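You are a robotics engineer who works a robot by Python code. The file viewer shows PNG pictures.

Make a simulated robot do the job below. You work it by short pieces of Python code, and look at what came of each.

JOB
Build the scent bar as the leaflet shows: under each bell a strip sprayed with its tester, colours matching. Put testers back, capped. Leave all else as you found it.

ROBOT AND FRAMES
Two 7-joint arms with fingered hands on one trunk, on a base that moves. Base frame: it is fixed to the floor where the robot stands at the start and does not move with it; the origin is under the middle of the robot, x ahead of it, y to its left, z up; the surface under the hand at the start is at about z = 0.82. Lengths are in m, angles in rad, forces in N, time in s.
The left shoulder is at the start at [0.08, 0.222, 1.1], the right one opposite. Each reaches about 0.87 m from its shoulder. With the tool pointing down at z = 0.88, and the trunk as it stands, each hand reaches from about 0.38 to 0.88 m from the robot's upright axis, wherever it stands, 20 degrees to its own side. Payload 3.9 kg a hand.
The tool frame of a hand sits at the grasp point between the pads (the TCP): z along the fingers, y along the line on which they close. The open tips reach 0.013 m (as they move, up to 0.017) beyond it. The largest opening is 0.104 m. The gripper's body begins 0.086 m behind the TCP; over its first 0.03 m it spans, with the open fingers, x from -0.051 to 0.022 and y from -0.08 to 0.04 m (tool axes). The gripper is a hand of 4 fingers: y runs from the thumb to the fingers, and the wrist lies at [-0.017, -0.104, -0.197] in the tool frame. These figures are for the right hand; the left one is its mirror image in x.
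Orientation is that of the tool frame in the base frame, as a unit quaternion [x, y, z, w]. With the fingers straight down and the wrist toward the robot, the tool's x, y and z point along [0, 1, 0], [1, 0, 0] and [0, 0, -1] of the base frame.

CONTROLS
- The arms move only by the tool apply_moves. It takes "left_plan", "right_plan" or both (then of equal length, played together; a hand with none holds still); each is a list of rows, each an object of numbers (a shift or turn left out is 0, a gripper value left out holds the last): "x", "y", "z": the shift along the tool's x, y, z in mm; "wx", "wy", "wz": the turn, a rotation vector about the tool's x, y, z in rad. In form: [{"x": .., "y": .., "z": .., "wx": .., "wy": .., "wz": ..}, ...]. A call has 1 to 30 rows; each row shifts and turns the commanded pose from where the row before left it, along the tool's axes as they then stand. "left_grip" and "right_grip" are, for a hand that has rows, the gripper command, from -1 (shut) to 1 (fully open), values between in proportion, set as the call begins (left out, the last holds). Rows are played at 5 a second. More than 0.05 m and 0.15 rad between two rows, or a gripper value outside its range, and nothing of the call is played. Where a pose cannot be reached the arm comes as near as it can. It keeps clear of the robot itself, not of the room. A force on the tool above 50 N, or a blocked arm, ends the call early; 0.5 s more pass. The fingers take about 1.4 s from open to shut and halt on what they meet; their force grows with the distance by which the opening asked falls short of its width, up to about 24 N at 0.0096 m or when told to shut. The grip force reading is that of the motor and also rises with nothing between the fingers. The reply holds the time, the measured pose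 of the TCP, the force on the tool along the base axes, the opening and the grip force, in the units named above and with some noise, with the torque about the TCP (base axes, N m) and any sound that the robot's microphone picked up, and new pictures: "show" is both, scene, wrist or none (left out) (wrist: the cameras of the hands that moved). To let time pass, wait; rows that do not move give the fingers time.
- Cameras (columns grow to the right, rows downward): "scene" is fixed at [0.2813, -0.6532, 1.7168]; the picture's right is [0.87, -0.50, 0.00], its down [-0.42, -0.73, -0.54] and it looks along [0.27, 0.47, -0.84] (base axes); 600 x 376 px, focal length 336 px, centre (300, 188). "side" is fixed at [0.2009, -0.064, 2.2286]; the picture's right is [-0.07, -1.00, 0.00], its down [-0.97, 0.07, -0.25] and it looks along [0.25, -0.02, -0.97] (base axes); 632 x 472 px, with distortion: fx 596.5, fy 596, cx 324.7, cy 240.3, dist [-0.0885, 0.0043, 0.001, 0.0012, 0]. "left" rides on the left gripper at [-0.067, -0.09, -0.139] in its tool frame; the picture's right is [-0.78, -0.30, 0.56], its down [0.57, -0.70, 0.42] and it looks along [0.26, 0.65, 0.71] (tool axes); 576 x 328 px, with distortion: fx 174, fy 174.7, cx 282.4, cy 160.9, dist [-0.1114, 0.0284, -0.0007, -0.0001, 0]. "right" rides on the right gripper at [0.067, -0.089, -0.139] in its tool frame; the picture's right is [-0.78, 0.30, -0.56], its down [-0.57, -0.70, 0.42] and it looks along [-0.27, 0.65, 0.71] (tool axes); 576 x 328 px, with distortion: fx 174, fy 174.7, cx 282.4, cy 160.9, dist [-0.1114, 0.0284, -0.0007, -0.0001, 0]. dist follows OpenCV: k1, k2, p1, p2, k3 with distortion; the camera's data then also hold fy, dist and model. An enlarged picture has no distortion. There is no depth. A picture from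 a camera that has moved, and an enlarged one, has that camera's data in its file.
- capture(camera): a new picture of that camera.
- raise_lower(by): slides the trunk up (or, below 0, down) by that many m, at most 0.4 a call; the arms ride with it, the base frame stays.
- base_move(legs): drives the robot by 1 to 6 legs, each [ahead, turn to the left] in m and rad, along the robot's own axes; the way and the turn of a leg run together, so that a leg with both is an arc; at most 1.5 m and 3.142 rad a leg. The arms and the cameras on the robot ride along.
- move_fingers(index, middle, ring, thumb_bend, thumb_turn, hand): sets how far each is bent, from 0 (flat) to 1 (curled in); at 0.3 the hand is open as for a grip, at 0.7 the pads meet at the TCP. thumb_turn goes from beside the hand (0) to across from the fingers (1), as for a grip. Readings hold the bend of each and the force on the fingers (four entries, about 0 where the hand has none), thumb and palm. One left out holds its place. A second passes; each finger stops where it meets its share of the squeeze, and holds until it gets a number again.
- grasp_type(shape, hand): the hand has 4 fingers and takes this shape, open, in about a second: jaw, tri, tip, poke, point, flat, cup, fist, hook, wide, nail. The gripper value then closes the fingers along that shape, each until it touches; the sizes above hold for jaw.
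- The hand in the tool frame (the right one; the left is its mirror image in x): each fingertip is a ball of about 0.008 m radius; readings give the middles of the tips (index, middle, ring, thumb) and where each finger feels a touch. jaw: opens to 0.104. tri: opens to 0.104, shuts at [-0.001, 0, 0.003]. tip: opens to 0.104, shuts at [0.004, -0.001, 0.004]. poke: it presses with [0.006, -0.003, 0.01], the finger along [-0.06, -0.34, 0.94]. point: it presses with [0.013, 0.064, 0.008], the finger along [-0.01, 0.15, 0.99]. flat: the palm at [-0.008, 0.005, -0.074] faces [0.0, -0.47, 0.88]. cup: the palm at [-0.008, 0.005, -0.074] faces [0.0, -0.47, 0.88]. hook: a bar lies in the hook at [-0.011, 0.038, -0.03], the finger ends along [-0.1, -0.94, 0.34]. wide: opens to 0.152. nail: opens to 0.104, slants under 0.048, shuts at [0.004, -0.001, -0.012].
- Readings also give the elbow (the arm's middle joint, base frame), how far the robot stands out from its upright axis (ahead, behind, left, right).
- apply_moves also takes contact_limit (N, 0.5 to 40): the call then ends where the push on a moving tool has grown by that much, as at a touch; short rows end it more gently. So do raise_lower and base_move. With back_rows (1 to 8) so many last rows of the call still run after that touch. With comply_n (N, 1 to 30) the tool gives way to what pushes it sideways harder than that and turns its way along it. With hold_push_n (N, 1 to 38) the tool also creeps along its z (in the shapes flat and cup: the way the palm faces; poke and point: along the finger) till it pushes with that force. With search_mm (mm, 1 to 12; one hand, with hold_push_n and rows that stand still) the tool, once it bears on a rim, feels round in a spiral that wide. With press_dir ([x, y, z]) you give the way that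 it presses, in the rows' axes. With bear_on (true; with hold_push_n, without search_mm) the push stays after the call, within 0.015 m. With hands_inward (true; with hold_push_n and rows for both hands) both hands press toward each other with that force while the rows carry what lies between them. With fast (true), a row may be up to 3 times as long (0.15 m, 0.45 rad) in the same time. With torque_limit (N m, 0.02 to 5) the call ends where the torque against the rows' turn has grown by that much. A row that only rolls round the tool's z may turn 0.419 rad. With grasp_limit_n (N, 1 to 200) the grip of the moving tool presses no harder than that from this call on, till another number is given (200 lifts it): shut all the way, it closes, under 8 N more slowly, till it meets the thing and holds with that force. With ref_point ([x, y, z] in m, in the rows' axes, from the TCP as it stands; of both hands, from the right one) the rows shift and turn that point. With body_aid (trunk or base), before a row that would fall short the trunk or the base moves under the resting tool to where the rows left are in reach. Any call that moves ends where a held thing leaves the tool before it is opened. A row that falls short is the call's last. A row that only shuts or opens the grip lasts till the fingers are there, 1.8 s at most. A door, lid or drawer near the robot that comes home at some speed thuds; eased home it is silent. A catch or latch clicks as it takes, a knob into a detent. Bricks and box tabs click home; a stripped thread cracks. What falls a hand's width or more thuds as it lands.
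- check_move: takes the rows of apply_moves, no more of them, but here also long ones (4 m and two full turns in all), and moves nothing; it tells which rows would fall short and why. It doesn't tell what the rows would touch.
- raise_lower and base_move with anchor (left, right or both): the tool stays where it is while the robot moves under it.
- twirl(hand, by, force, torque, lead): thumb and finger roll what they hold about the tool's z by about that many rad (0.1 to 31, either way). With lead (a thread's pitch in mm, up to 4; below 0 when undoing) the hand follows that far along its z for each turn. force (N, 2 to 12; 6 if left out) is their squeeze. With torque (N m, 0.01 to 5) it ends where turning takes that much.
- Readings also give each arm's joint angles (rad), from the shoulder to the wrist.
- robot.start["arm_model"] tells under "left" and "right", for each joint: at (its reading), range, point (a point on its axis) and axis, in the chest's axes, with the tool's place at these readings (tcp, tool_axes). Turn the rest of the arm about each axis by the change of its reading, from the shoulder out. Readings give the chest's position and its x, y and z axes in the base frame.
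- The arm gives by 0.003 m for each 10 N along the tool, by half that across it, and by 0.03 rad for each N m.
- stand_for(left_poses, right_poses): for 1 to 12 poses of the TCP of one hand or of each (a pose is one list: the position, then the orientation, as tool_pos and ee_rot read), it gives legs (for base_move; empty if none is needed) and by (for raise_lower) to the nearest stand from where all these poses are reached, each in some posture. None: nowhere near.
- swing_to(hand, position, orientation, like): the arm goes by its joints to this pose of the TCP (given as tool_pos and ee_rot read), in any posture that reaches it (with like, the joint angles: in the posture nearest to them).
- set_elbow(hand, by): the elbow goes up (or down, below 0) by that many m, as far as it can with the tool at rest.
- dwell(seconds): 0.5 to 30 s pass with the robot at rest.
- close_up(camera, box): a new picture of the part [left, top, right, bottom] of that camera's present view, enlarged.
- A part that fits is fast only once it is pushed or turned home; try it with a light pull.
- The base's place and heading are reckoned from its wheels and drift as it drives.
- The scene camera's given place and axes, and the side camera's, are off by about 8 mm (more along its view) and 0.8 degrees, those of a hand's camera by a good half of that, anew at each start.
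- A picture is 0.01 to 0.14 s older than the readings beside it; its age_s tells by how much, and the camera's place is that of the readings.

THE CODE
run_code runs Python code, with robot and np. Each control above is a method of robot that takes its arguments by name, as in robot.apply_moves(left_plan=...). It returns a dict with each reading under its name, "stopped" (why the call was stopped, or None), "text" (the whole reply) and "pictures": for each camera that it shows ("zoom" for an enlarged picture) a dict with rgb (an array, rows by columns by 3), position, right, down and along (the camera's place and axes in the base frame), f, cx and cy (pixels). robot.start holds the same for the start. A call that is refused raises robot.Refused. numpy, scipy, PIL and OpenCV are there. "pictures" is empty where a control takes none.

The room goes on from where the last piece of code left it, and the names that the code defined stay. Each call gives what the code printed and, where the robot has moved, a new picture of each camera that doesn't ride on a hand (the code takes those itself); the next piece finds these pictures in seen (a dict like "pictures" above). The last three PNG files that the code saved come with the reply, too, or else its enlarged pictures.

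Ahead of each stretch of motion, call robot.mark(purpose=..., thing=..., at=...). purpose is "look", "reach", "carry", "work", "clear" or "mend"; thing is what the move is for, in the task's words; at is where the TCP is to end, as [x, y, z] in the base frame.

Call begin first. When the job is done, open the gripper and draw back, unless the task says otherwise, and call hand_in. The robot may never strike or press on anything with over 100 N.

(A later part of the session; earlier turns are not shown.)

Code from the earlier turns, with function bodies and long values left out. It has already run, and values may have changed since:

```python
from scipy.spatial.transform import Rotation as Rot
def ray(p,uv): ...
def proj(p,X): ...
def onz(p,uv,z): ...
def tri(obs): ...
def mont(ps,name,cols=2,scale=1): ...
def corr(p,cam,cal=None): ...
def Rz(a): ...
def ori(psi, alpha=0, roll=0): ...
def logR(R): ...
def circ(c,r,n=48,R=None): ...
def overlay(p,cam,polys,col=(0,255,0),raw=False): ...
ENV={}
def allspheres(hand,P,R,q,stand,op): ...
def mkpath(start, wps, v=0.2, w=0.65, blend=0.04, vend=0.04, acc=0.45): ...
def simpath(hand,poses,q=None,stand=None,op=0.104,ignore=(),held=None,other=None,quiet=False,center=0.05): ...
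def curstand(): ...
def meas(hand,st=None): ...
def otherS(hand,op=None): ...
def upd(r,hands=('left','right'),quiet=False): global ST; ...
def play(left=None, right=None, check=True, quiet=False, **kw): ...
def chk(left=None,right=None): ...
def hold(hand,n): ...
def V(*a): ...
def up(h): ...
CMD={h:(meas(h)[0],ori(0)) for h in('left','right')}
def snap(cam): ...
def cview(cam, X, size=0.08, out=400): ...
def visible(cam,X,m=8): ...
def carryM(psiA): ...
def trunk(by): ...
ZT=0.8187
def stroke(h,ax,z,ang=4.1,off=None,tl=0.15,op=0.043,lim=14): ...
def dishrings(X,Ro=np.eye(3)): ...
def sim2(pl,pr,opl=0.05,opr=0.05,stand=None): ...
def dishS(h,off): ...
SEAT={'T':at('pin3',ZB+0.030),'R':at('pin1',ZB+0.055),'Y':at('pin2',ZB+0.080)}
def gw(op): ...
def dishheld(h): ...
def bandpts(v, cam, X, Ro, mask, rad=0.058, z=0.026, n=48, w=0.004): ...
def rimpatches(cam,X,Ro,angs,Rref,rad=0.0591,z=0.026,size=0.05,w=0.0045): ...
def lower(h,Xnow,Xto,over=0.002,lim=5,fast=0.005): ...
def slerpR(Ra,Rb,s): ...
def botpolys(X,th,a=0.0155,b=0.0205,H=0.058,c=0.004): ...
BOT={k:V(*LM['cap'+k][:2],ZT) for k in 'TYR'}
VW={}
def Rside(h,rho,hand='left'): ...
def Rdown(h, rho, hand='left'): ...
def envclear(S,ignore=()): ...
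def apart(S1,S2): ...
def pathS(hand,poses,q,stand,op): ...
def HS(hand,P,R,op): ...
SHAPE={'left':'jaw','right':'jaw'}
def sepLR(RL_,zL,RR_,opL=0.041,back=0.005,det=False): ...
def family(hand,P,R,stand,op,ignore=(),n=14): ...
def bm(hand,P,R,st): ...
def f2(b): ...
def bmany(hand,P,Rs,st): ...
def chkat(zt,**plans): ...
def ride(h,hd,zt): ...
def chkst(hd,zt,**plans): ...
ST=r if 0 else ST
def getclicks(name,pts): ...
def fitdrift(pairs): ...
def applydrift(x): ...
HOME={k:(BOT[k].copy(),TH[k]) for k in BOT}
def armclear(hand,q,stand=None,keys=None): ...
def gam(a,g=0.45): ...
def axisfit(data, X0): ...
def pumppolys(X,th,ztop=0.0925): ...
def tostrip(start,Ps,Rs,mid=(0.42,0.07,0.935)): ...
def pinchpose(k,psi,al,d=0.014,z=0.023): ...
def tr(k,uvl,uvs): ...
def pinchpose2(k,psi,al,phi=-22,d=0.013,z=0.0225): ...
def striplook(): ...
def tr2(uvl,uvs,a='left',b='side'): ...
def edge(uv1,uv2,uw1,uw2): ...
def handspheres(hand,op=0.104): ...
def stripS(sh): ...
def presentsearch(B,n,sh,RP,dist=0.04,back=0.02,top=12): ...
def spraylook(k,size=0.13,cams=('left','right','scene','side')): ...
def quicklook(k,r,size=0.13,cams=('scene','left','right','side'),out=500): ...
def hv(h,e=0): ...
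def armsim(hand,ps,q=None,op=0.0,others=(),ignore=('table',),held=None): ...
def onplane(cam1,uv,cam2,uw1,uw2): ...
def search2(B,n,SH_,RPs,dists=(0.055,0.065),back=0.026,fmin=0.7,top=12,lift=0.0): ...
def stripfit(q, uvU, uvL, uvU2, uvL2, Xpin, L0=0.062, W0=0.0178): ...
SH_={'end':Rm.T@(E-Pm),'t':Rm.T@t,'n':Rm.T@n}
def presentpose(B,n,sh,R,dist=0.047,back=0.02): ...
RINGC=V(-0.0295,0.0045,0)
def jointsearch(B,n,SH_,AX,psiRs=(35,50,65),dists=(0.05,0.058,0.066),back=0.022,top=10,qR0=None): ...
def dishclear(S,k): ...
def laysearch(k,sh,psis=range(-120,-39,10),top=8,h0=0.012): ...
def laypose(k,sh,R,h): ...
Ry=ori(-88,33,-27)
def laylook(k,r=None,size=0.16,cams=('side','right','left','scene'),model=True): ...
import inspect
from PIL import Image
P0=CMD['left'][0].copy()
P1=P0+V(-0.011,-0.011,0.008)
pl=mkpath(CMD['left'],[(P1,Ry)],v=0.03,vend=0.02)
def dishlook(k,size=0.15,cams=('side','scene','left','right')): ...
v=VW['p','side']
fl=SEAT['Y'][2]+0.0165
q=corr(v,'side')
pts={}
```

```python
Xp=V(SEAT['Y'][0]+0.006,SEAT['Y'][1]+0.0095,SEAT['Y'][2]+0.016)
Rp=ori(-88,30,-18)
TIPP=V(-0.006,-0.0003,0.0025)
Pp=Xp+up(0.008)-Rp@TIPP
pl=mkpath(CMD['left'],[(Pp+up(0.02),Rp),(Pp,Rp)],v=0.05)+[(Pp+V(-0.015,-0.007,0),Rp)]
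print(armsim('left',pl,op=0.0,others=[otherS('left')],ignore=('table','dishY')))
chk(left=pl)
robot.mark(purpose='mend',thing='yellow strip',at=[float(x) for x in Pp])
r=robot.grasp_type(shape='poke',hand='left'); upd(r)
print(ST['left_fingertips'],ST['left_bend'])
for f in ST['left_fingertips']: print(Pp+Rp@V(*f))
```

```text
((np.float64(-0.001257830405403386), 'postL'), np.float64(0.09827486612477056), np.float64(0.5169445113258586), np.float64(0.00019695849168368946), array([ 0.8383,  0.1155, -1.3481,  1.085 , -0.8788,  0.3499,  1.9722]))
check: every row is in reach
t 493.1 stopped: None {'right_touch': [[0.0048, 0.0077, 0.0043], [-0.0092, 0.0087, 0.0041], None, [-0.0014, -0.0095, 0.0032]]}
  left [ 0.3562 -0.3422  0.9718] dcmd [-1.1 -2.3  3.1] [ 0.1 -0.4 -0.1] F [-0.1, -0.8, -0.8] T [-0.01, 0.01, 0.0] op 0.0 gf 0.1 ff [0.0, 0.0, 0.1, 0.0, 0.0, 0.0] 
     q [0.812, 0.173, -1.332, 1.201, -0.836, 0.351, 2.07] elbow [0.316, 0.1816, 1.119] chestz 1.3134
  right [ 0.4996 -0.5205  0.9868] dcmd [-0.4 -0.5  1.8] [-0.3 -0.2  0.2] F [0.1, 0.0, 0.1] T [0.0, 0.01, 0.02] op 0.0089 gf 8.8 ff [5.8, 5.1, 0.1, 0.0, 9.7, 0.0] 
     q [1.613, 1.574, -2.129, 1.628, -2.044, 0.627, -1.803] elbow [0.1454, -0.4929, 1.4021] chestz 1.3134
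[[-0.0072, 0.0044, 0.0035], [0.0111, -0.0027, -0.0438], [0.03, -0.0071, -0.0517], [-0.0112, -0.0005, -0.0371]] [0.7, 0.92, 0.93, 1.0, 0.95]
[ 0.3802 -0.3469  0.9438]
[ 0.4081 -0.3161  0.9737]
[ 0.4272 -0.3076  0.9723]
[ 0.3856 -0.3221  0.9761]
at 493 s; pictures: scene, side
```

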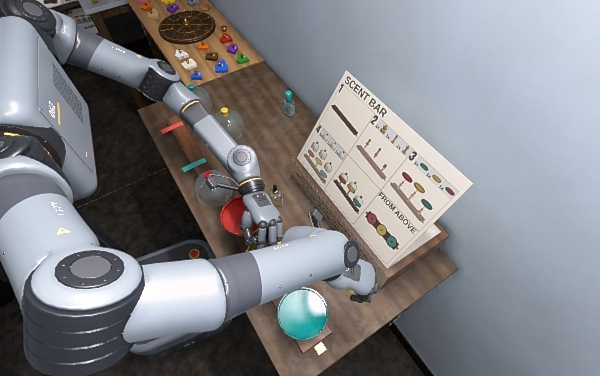

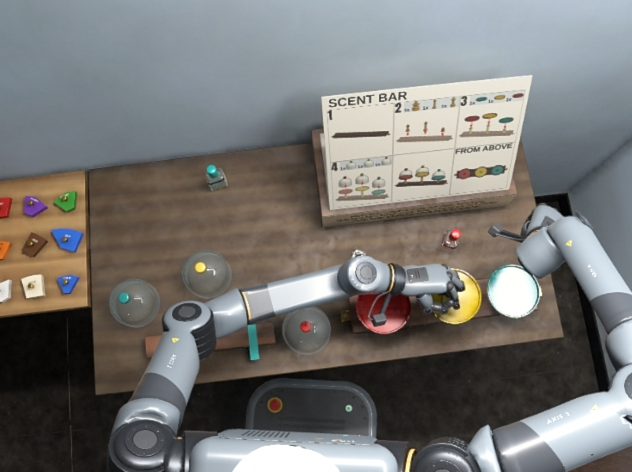

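```python
TIPP=V(-0.0072,0.0044,0.0035)
# bias from last side picture
Pm,Rm=meas('left')
for f,uv in (((0.0003,-0.0155,0.0038),(258,424)),((-0.0084,0.0153,0.0049),(379,407))):
    X=Pm+Rm@V(*f); print((onz(q,uv,X[2])-X)*1000)
Pp=Xp+up(0.008)-Rp@TIPP+V(0.001,0.002,0)
r=play(left=mkpath(CMD['left'],[(Pp+up(0.006),Rp)],v=0.06,vend=0.02))
P0=CMD['left'][0].copy()
r=play(left=[(P0-up(0.002*i),Rp) for i in range(1,7)],contact_limit=1.5)
dishlook('Y')
```

```text
[-1.938   0.5144 -0.    ]
[-2.0966  2.9814 -0.    ]
t 494.4 stopped: None {'right_touch': [[0.005, 0.0082, 0.0045], [-0.0085, 0.0093, 0.0043], None, [-0.0008, -0.0104, 0.0031]], "left joints allow a turn about the tool's z of": [0.873, -1.571]}
  left [ 0.3871 -0.3348  0.9474] dcmd [-1.5 -0.3  0.8] [ 0.2 -0.   0.1] F [-0.4, 0.5, -0.1] T [-0.02, 0.05, -0.03] op 0.0 gf 0.0 ff [0.0, 0.0, 0.0, 0.1, 0.1, 0.0] 
     q [0.852, 0.159, -1.337, 1.11, -0.867, 0.374, 1.976] elbow [0.3255, 0.1762, 1.1264] chestz 1.3134
t 495.7 stopped: stopped in row 4 (left hand): the force on the tool changed by as much as was asked; the commanded pose now lies on the row's line, as far along as the tool got {'left_touch': [[-0.0041, -0.0022, 0.0108], None, None, None], 'right_touch': [[0.0049, 0.0084, 0.0041], [-0.0087, 0.0088, 0.0039], None, [-0.0009, -0.0101, 0.0032]], "left joints allow a turn about the tool's z of": [0.873, -1.571], 'stopped in row 4 (left hand)': "the force on the tool changed by as much as was asked; the commanded pose now lies on the row's line, as far along as the tool got"}
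  left [ 0.3866 -0.3354  0.9472] dcmd [-2.  -0.9 12.6] [ 0.1  0.  -0. ] F [0.7, 0.3, 1.0] T [-0.02, -0.01, -0.02] op 0.0 gf 0.0 ff [0.4, 0.0, 0.0, 0.1, 0.0, 0.0] 
     q [0.846, 0.152, -1.335, 1.1, -0.864, 0.377, 1.965] elbow [0.3239, 0.171, 1.1224] chestz 1.3134
at 496 s; pictures: scene, side, b.png
```

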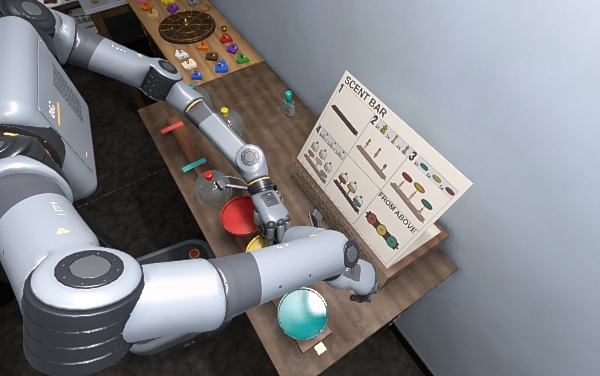

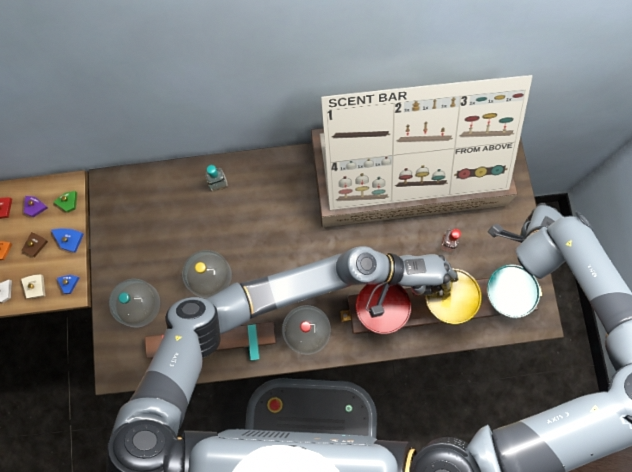

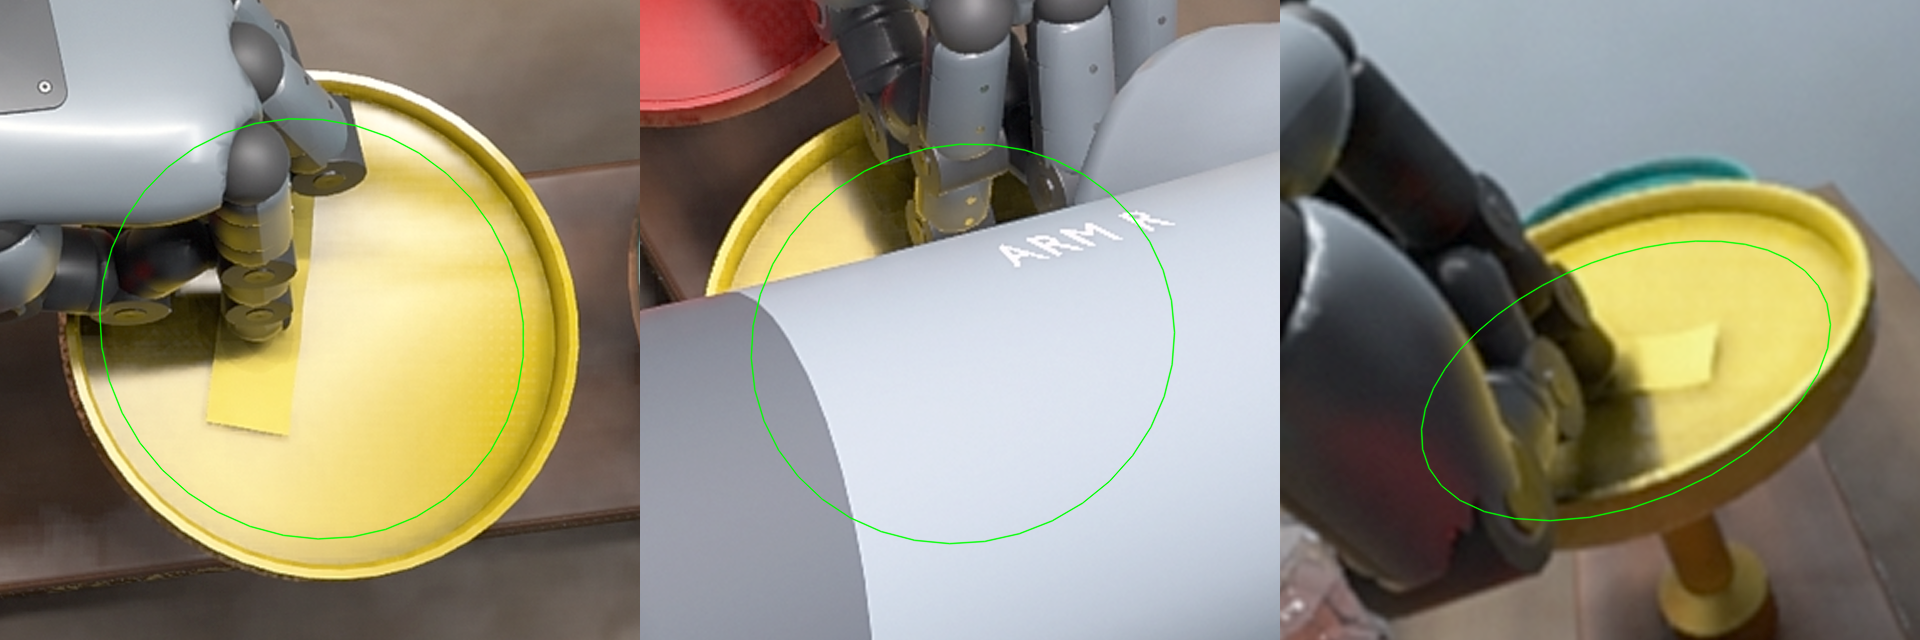

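```python
Pm,Rm=meas('left'); CMD['left']=(Pm+V(0.001,0.0005,-0.0003),Rp)
P0=CMD['left'][0].copy(); D=V(-0.015,-0.009,0)
robot.mark(purpose='mend',thing='yellow strip',at=[float(x) for x in P0+D])
r=play(left=[(P0-up(0.0015)+D*s,Rp) for s in (0,0.2,0.4,0.6,0.8,1.0)])
dishlook('Y')
```

```text
t 497.4 stopped: None {'left_touch': [[-0.005, -0.003, 0.0082], None, None, None], 'right_touch': [[0.0049, 0.0078, 0.0041], [-0.0099, 0.0093, 0.0042], None, [-0.001, -0.0102, 0.0029]], "left joints allow a turn about the tool's z of": [0.873, -1.571]}
  left [ 0.3729 -0.3437  0.9464] dcmd [0.3 0.2 1. ] [0.  0.1 0.1] F [0.7, 0.0, 3.0] T [0.0, 0.0, 0.01] op 0.0 gf 0.1 ff [0.6, 0.0, 0.0, 0.0, 0.0, 0.0] 
     q [0.848, 0.138, -1.358, 1.114, -0.874, 0.34, 1.986] elbow [0.318, 0.1669, 1.1271] chestz 1.3134
at 497 s; pictures: scene, side, b.png
```

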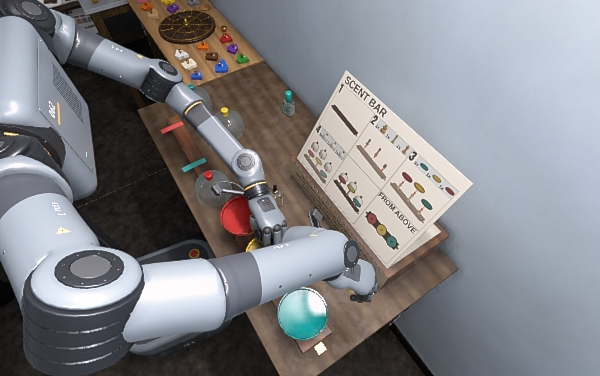

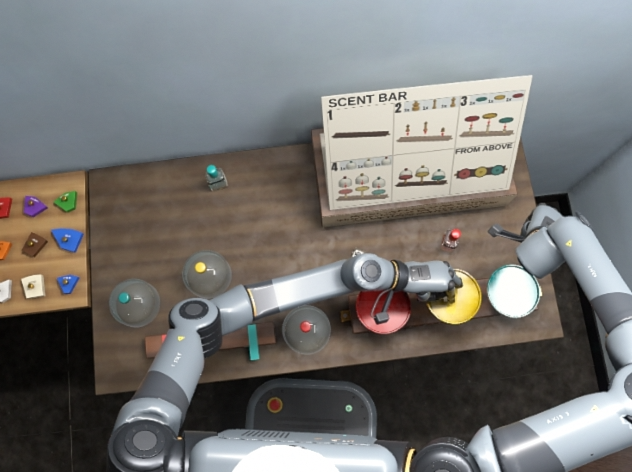

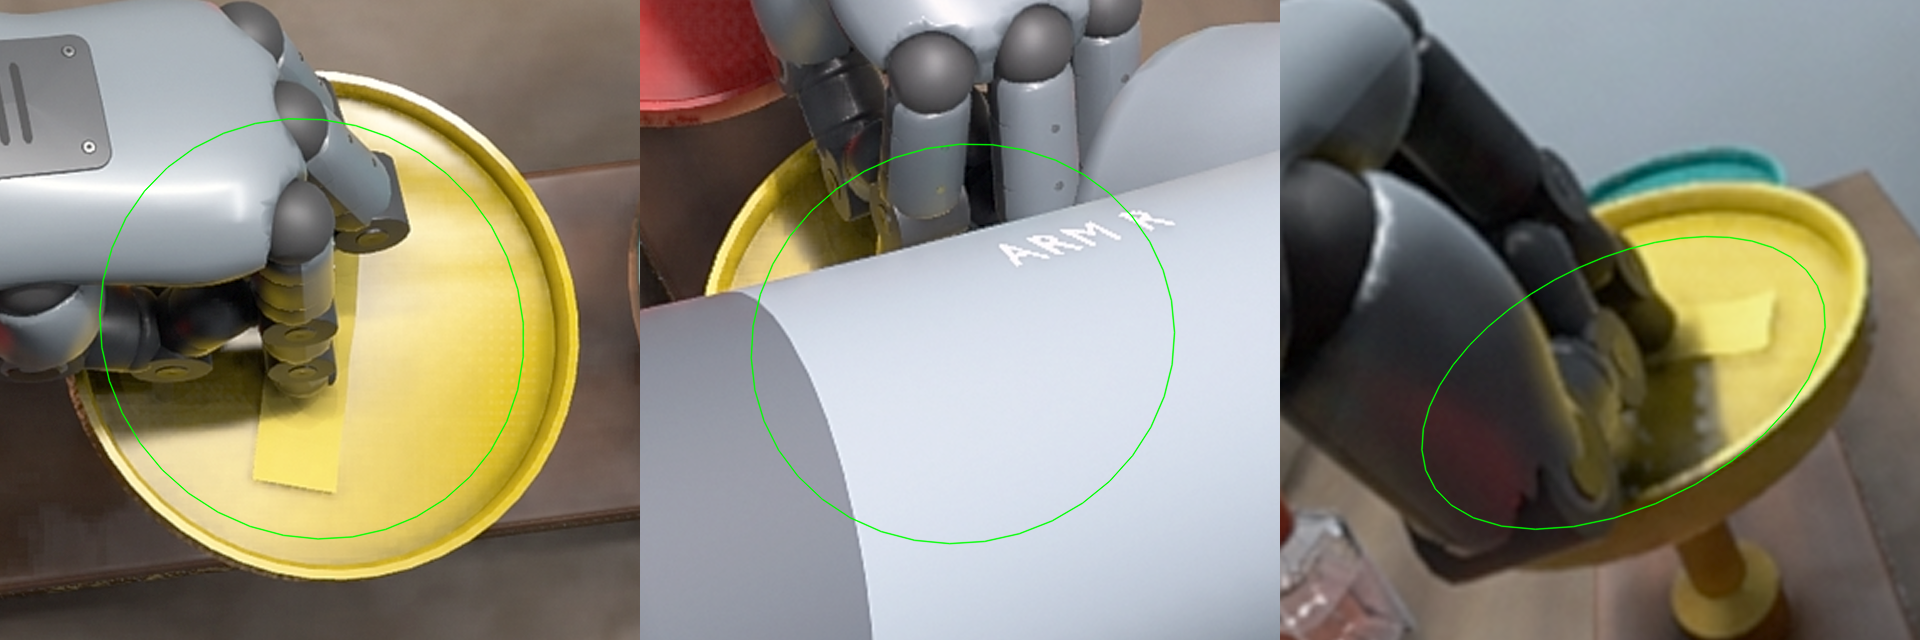

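```python
st=curstand(); print(st)
ENV['capY']=('cyl',ENV['capY'][1],0.0105,ZT,0.9184)
def spotcheck(B,n,st,ign=('table','botR','capR'),hl=None):
    out=[]
    hl=n-180 if hl is None else hl
    SHAPE['left']='tri'
    Rl=Rside(hl,46); Pl=V(B[0],B[1],ZT+0.026)-hv(hl)*0.003
    for hand,P,R,op in (('left',Pl,Rl,0.065),('right',V(B[0],B[1],0.908),ori(16),0.042),('right',V(B[0],B[1],0.905)-ori(36)@RINGC,ori(36),0.012),('tip',*presentpose(B,n,SH_,ori(n-146,40,16),0.04),0.0)):
        if hand=='tip': hand='left'; SHAPE['left']='tip'
        b=bm(hand,P,R,st)
        if not b: out.append(None); continue
        e=envclear(allspheres(hand,P,R,b[1],st,op),ign); out.append((round(float(b[0]),2),round(float(e[0]),3),e[1]))
    return out
for x in (0.46,0.50,0.54):
    for y in (-0.08,-0.05,-0.02):
        print(x,y,spotcheck(V(x,y,ZT),70,st))
print('Y',spotcheck(BOT['Y'],68,st,('table','botY','capY')))
```

```text
(-0.0007, -0.0006, np.float64(-0.10942036342490256), 1.3134)
0.46 -0.08 [(0.9, 0.024, 'botY'), (0.44, 0.029, 'botY'), (0.42, 0.043, 'bellR'), (0.86, 0.022, 'bellY')]
0.46 -0.05 [(0.88, 0.03, 'bellR'), (0.47, 0.044, 'bellR'), (0.45, 0.035, 'bellR'), (0.86, 0.025, 'bellY')]
0.46 -0.02 [(0.86, 0.011, 'bellY'), (0.52, 0.041, 'bellR'), (0.49, 0.037, 'bellR'), (0.86, 0.034, 'knobY')]
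0.5 -0.08 [(0.99, 0.017, 'lbox'), (0.55, 0.035, 'lbox'), (0.55, 0.054, 'botY'), (0.98, -0.004, 'bellY')]
0.5 -0.05 [(0.99, 0.003, 'bellY'), (0.59, 0.034, 'lbox'), (0.56, 0.065, 'lbox'), (0.97, -0.002, 'bellY')]
0.5 -0.02 [(0.98, -0.007, 'bellY'), (0.63, 0.046, 'lbox'), (0.61, 0.072, 'bellR'), (0.98, 0.006, 'bellY')]
0.54 -0.08 [(1.01, -0.015, 'lbox'), (0.68, -0.0, 'lbox'), (0.65, 0.021, 'lbox'), (0.97, -0.025, 'knobY')]
0.54 -0.05 [(0.98, 0.002, 'lbox'), (0.72, -0.0, 'lbox'), (0.69, 0.037, 'lbox'), (1.01, -0.017, 'knobY')]
0.54 -0.02 [(0.97, 0.011, 'knobY'), (0.76, 0.027, 'lbox'), (0.73, 0.062, 'lbox'), (1.06, -0.005, 'bellY')]
Y [(0.88, 0.023, 'lbox'), (0.45, 0.026, 'dishR'), (0.59, 0.026, 'dishR'), (0.9, 0.018, 'bellY')]
at 497 s; pictures: none, as the robot has not moved
```

```python
WS=V(0.467,-0.055,ZT)
SHAPE['left']='tip'
Pl,Rl=CMD['left']
LW=(V(0.50,0.11,1.0),Rside(-105,40))
print(np.degrees(np.linalg.norm(logR(LW[1]@Rl.T))))
pl=mkpath(CMD['left'],[(Pl+up(0.04),Rl),(V(0.43,-0.2,1.02),slerpR(Rl,LW[1],0.25)),LW],v=0.22)
AXY=V(0.489,-0.1562,0); CAPOFF=V(-0.0025,0.0,0)
Rc=ori(16); Ph=AXY+up(0.950)-Rc@CAPOFF
pr=hold('right',6)+mkpath(CMD['right'],[(V(0.49,-0.33,0.99),ori(-10)),(Ph+up(0.02),Rc),(Ph,Rc)],v=0.18,blend=0.02)
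simpath('left',pl,op=0.0,center=0); simpath('right',pr,op=0.01,center=0); sim2(pl,pr,0,0.01)
chk(left=pl,right=pr)
print(len(pl),len(pr))
```

```text
66.38470642897491
left rows 14 ikerr 0.000 margin 0.32 self 0.063 dq 0.15 elbowz 1.14 [(4, 'dishY', 0, 'hand'), (19, 'postL', 0, 'hand')] q [ 0.59  1.52 -1.24  1.96 -0.57  0.14  2.69]
right rows 19 ikerr 0.000 margin 0.44 self 0.151 dq 0.08 elbowz 1.38 [(21, 'capY', 18, 'hand')] q [ 1.6   1.05 -1.96  1.94 -2.37  0.61 -1.78]
arms apart 0.093 at row 1
check: every row is in reach
14 19
at 497 s; pictures: scene, side
```

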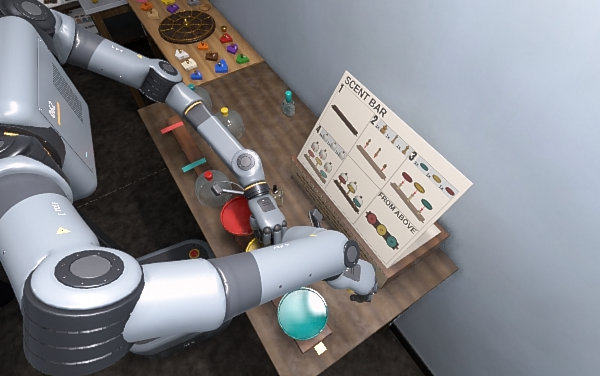

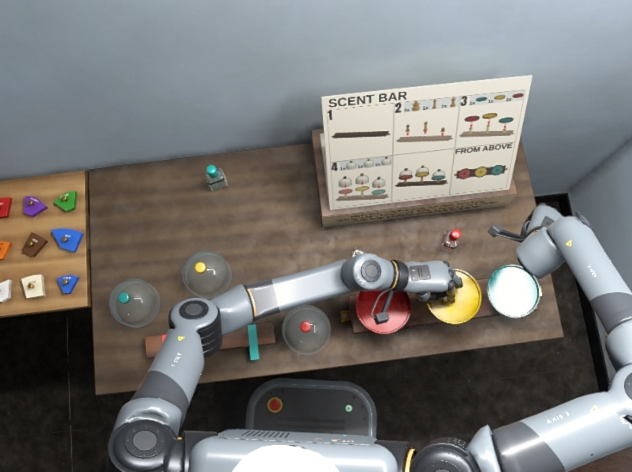

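```python
robot.mark(purpose='carry',thing='yellow cap',at=[float(x) for x in Ph])
r=play(left=pl,right=pr)
def caplook(B,size=0.10,cams=('scene','side','right','left'),zc=0.10):
    ims=[]; Pm,Rm=meas('right'); C=Pm+Rm@CAPOFF
    for cam in cams:
        snap(cam); X=V(B[0],B[1],ZT+zc)
        if not visible(cam,X): continue
        v=cview(cam,X,size,600); VW['p',cam]=v; w_=dict(v); w_['rgb']=gam(v['rgb'],0.65)
        ims.append(overlay(w_,cam,[np.array([V(B[0],B[1],ZT+0.06),V(B[0],B[1],ZT+0.14)])]))
    mont(ims,'b.png',2,1)
caplook(BOT['Y'])
v=cview('side',SEAT['Y']+up(0.016),0.13,700); Image.fromarray(v['rgb']).save('a.png')
```

```text
t 501.6 stopped: None {'right_touch': [[0.0046, 0.0077, 0.0042], [-0.0091, 0.0094, 0.0038], None, [-0.0006, -0.0097, 0.0035]], "left joints allow a turn about the tool's z of": [5.934, 0.0], "right joints allow a turn about the tool's z of": [5.76, -1.92]}
  left [0.5009 0.1102 0.9991] dcmd [ 0.9  0.2 -0.9] [ 0.1 -0.  -0. ] F [-0.2, 0.3, -0.4] T [0.02, -0.01, 0.01] op 0.0 gf 0.1 ff [0.0, 0.0, 0.1, 0.1, 0.1, 0.1] 
     q [0.595, 1.518, -1.264, 1.97, -0.527, 0.131, 2.635] elbow [0.2155, 0.4834, 1.2978] chestz 1.3139
  right [ 0.486  -0.1525  0.9494] dcmd [-2.3  1.3 -0.6] [-0.2 -0.4 -0.1] F [-0.1, 0.2, 0.0] T [0.03, -0.03, -0.01] op 0.009 gf 8.6 ff [5.7, 4.9, 0.0, 0.0, 9.6, 0.1] 
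     q [1.58, 1.063, -1.932, 1.962, -2.395, 0.63, -1.773] elbow [0.2722, -0.4246, 1.3768] chestz 1.3139
at 502 s; pictures: scene, side, b.png, a.png
```

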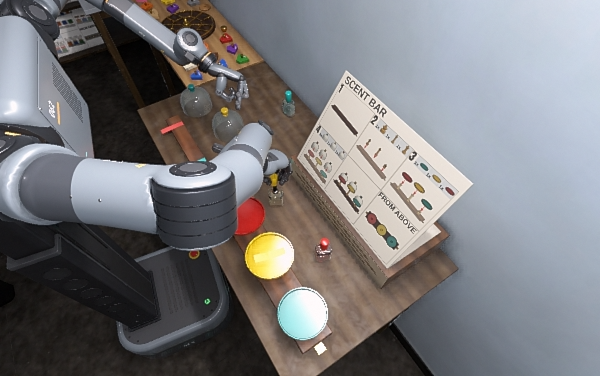

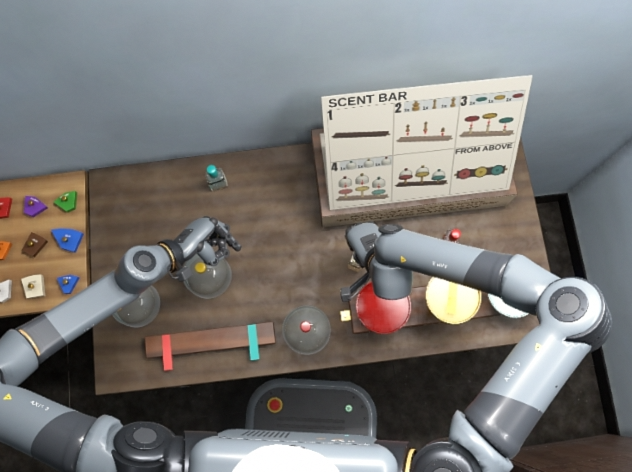

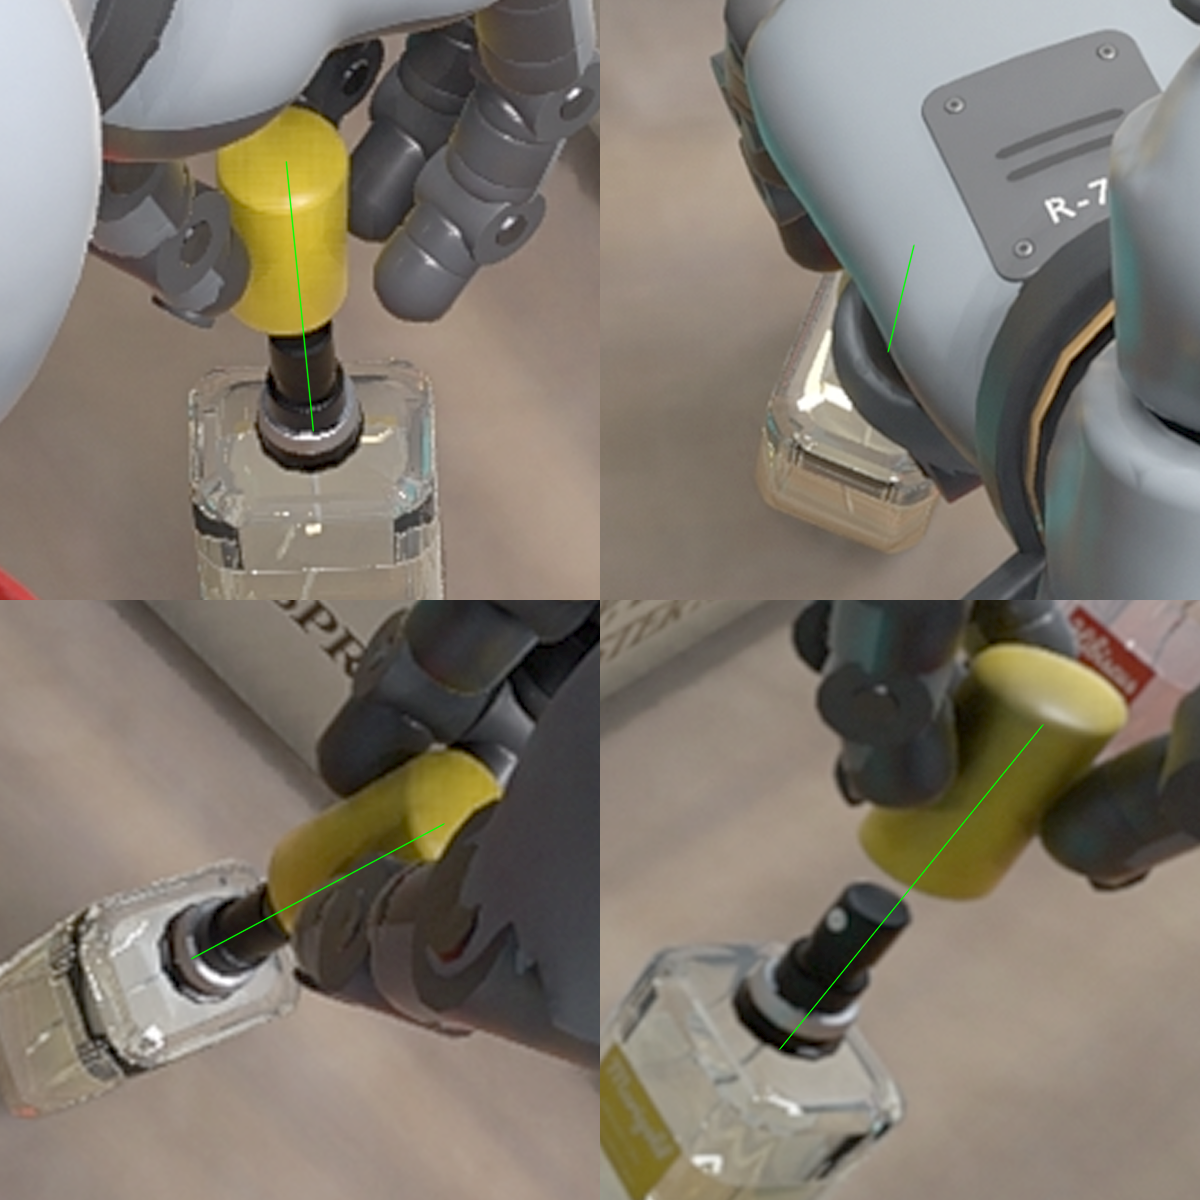

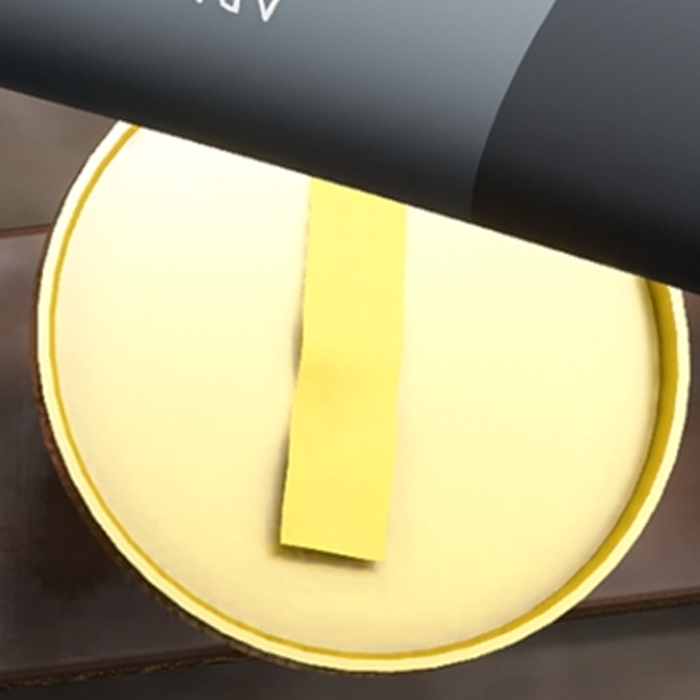

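```python
def orthoview(cam,B,zc=0.10,w=0.05,h=0.09,ppm=10):
    # resample picture on the vertical plane through B that faces the camera
    v=cview(cam,V(B[0],B[1],ZT+zc),max(w,h)*1.25,900); q=corr(v,cam)
    d=V(B[0],B[1],0)-V(*q['position'][:2],0); d/=np.linalg.norm(d); e=V(d[1],-d[0],0)
    a=(np.arange(int(w*1000*ppm))+0.5)/ppm/1000-w/2; b=h/2-(np.arange(int(h*1000*ppm))+0.5)/ppm/1000
    X=V(B[0],B[1],ZT+zc)+a[None,:,None]*e+b[:,None,None]*V(0,0,1)
    uv=proj(q,X.reshape(-1,3)).reshape(len(b),len(a),2).astype(np.float32)
    import cv2
    im=cv2.remap(gam(v['rgb'],0.65),uv[...,0],uv[...,1],cv2.INTER_CUBIC); im=np.ascontiguousarray(im)
    W=im.shape[1]
    for k in range(-20,21,5):
        x=int(W/2+k*ppm)
        for y in range(0,im.shape[0],50): cv2.line(im,(x,y),(x,y+(14 if k else 30)),(0,255,0) if k else (255,0,255),1)
    cv2.putText(im,cam,(5,20),0,0.7,(255,255,255),2)
    print(cam,'right =',np.round(e[:2],2))
    return im
def ortho(B,cams=('scene','left','right'),**kw):
    for c in cams: snap(c)
    Image.fromarray(np.hstack([orthoview(c,B,**kw) for c in cams])).save('b.png')
ortho(BOT['Y'])
```

```text
scene right = [ 0.93 -0.38]
left right = [-0.98 -0.19]
right right = [-0.33 -0.94]
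at 502 s; pictures: b.png
```

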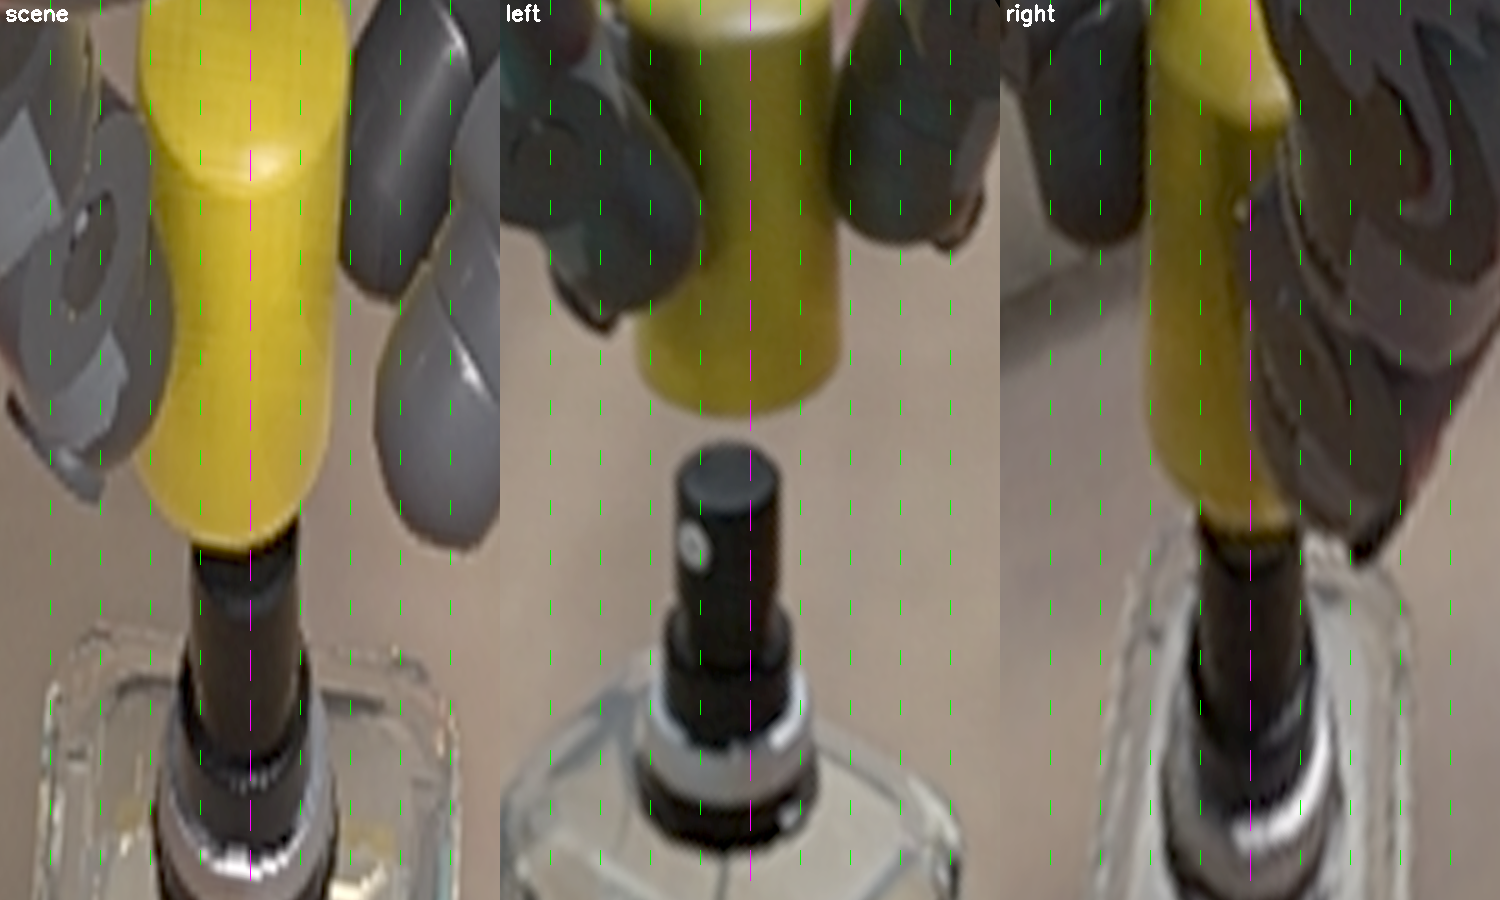

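```python
Rc2=Rot.from_rotvec([-0.028,-0.039,0]).as_matrix()@Rc
P0=CMD['right'][0]+V(0.00045,-0.00035,0)
robot.mark(purpose='work',thing='yellow cap',at=[float(x) for x in P0-up(0.044)])
pr=[(P0-up(0.004),Rc2)]+[(P0-up(z),Rc2) for z in (0.008,0.013,0.018,0.023,0.028,0.032,0.035,0.038,0.040,0.042,0.044,0.046,0.048)]
r=play(right=pr,contact_limit=6)
print(r['text'][-400:] if 'sound' in r['text'] or 'click' in r['text'] else 'no sound')
ortho(BOT['Y'],zc=0.08)
```

```text
t 504.2 stopped: stopped in row 11 (right hand): the force on the tool changed by as much as was asked; the commanded pose now lies on the row's line, as far along as the tool got {'right_touch': [[0.0049, 0.0085, 0.0035], [-0.009, 0.0093, 0.0041], None, [-0.0014, -0.0111, 0.0034]], "right joints allow a turn about the tool's z of": [6.283, -1.745], 'stopped in row 11 (right hand)': "the force on the tool changed by as much as was asked; the commanded pose now lies on the row's line, as far along as the tool got"}
  right [ 0.4888 -0.1536  0.9151] dcmd [ 0.   0.5 13.1] [-0.2 -0.1 -0.1] F [-0.8, -0.8, 1.9] T [0.02, 0.01, 0.01] op 0.0093 gf 9.0 ff [6.1, 5.2, 0.0, 0.0, 10.6, 0.0] 
     q [1.485, 0.99, -1.918, 1.92, -2.571, 0.679, -1.667] elbow [0.2881, -0.4153, 1.3501] chestz 1.3144
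no sound
scene right = [ 0.93 -0.38]
left right = [-0.98 -0.19]
right right = [-0.35 -0.94]
at 504 s; pictures: scene, side, b.png
```

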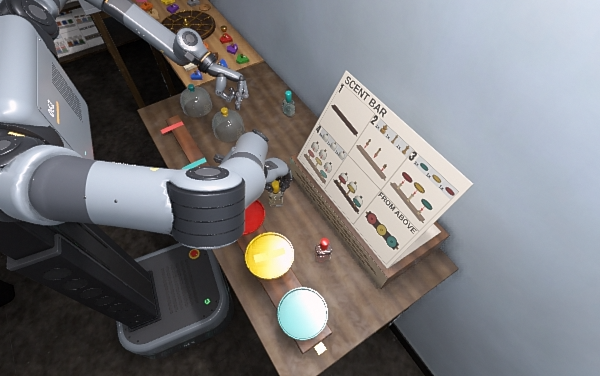

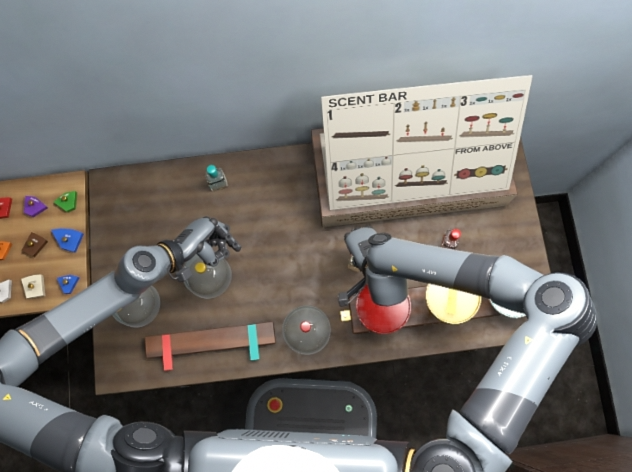

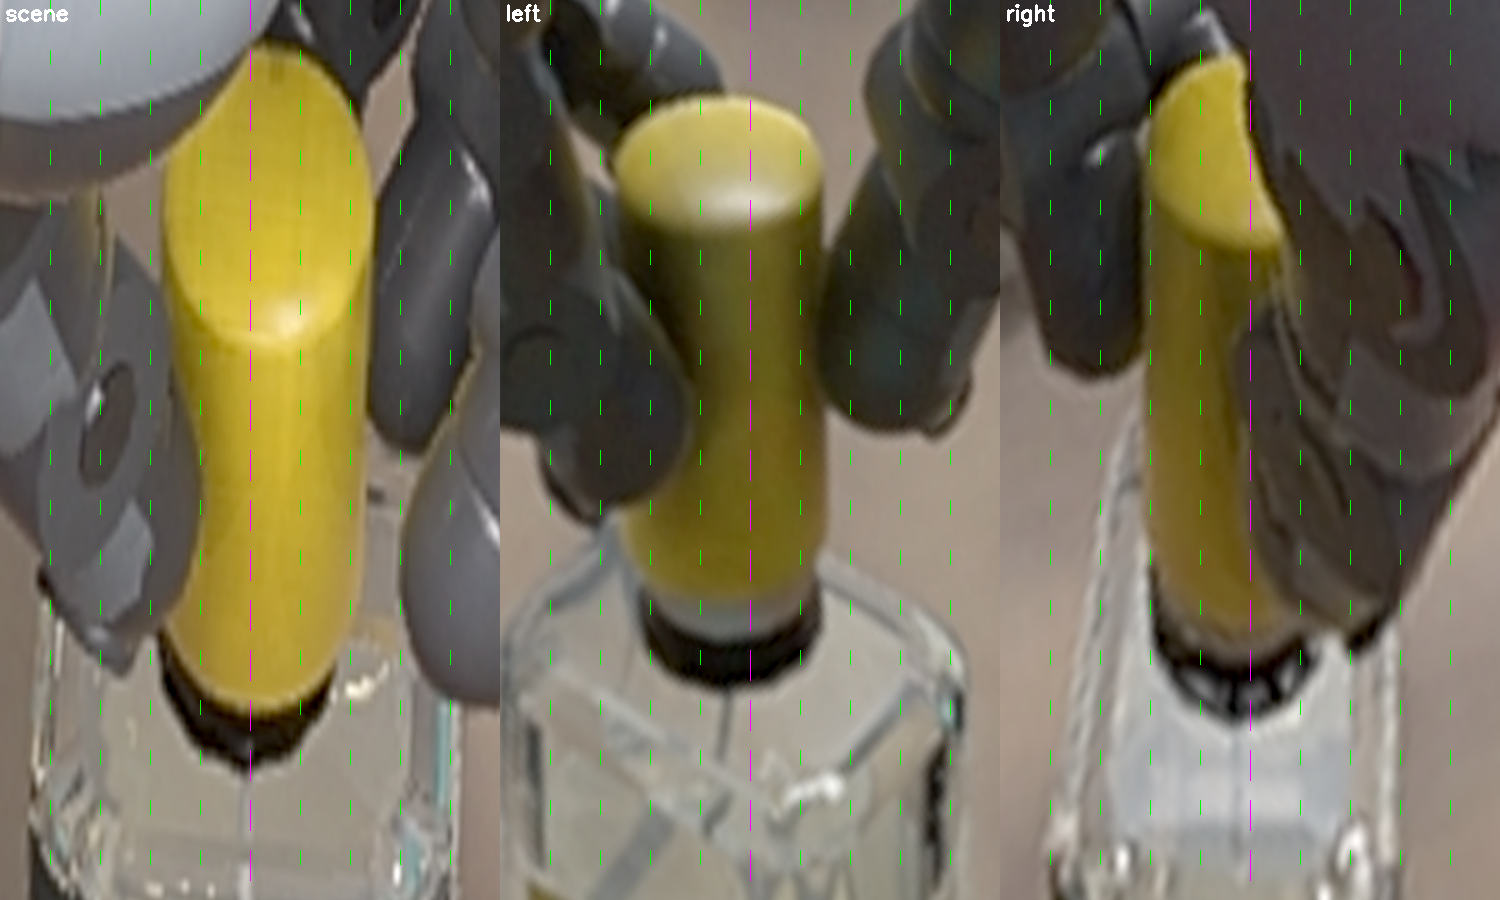

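```python
Pm,Rm=meas('right'); Rc3=Rot.from_rotvec([0.010,0.020,0]).as_matrix()@Rc2
P1=V(P0[0],P0[1],Pm[2]-0.0003)
CMD['right']=(P1.copy(),Rc2)
P1=P1+V(-0.0014,0.0007,0)
pr=[(P1+up(0.0005),Rc3)]+[(P1-up(z),Rc3) for z in (0.001,0.003,0.005,0.007,0.009,0.011,0.013,0.015)]
r=play(right=pr,contact_limit=14)
print([l for l in r['text'].split('\n') if 'sound' in l or 'heard' in l or 'click' in l])
ortho(BOT['Y'],zc=0.08)
```

```text
t 506.3 stopped: None {'right_touch': [[0.0053, 0.0069, 0.0032], [-0.0085, 0.0093, 0.004], None, [-0.0011, -0.0099, 0.0031]], "right joints allow a turn about the tool's z of": [6.283, -1.92], 'heard': 'snap'}
  right [ 0.4867 -0.1522  0.906 ] dcmd [-0.7  1.2  6.2] [-0.3 -0.8 -0.1] F [-1.3, 0.3, 12.7] T [-0.01, 0.04, -0.01] op 0.0101 gf 8.8 ff [6.6, 5.9, 0.1, 0.1, 12.1, 0.0] 
     q [1.463, 0.976, -1.916, 1.894, -2.576, 0.658, -1.665] elbow [0.289, -0.4109, 1.3424] chestz 1.3159
['heard: snap']
scene right = [ 0.93 -0.38]
left right = [-0.98 -0.2 ]
right right = [-0.34 -0.94]
at 506 s; pictures: scene, side, b.png
```

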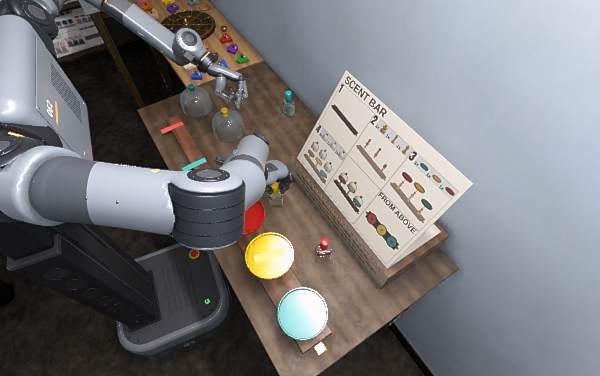

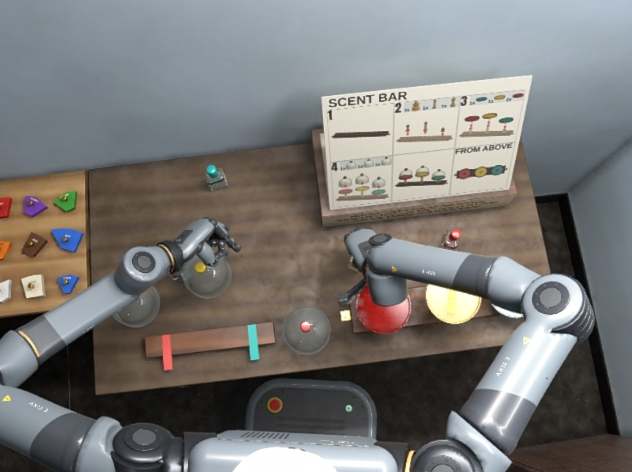

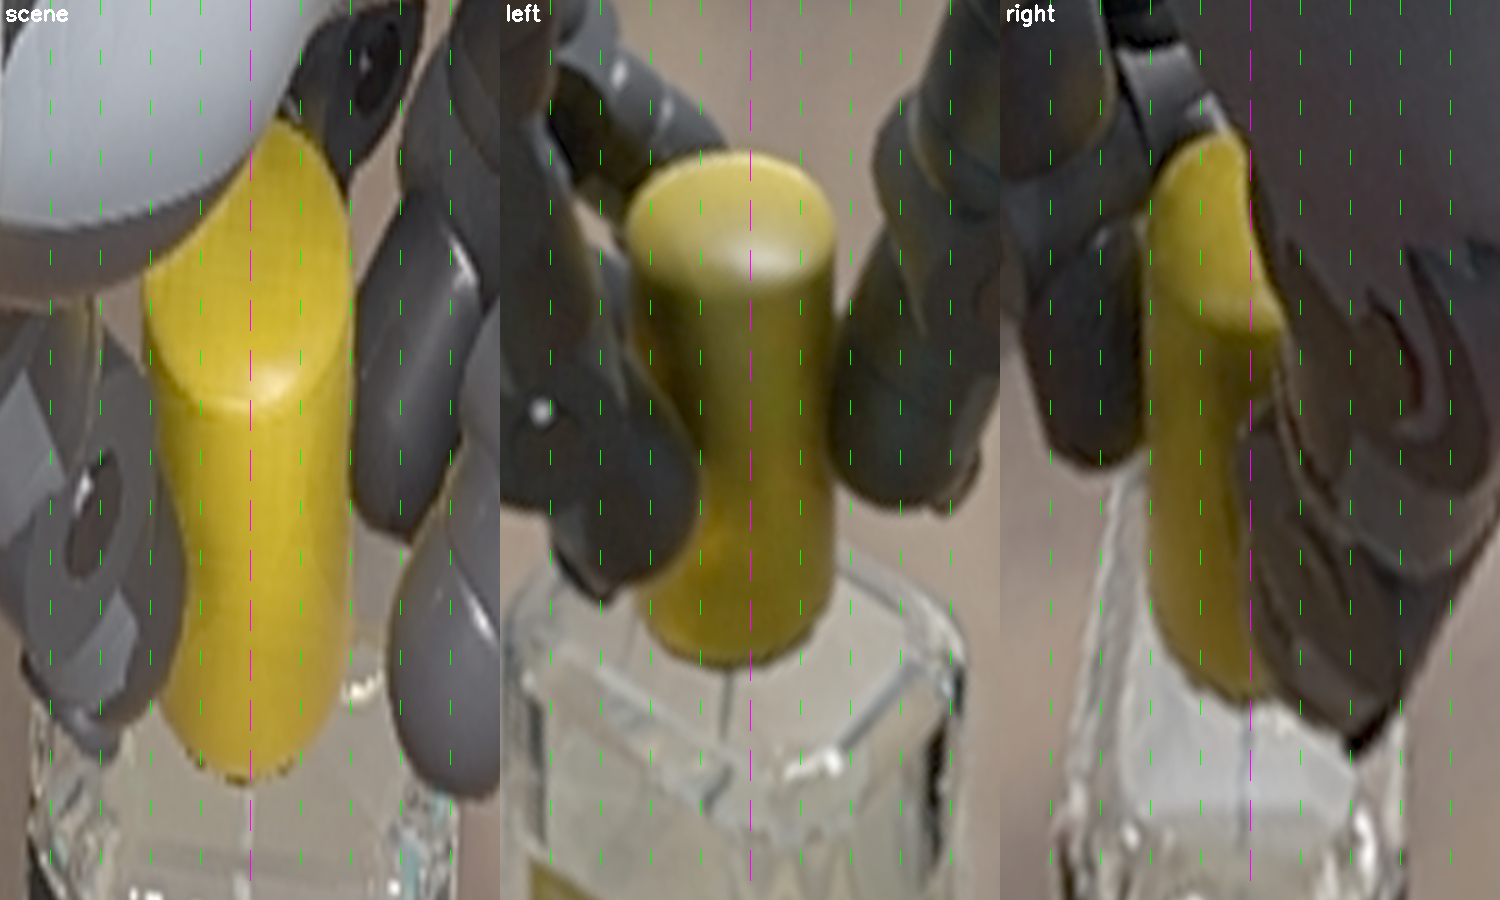

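```python
Pm,Rm=meas('right'); P0,R0=CMD['right']
A0=P0+R0@CAPOFF; A0[2]=0
A1=V(HOME['Y'][0][0],HOME['Y'][0][1],0)
def turnpose(a,A,z,R0=R0):
    R=Rz(np.radians(a))@R0; P=A-R@CAPOFF; P[2]=z; return P,R
wps=[turnpose(0,A0,0.915)]+[turnpose(-174*s,A0+(A1-A0)*s,0.916) for s in np.linspace(0,1,9)[1:]]+[turnpose(-174,A1,0.911)]
pr=mkpath(CMD['right'],wps,v=0.05,w=0.7,blend=0.004)
o=simpath('right',pr,op=0.01,center=0,ignore=('botY','capY'),other=otherS('right')); chk(right=pr)
```

```text
right rows 24 ikerr 0.000 margin 0.07 self 0.103 dq 0.13 elbowz 1.21 [(27, 'dishR', 16, 'hand')] q [ 1.09  0.4  -1.21  0.84 -1.77  1.93  0.13]
check: every row is in reach
at 506 s; pictures: scene, side
```

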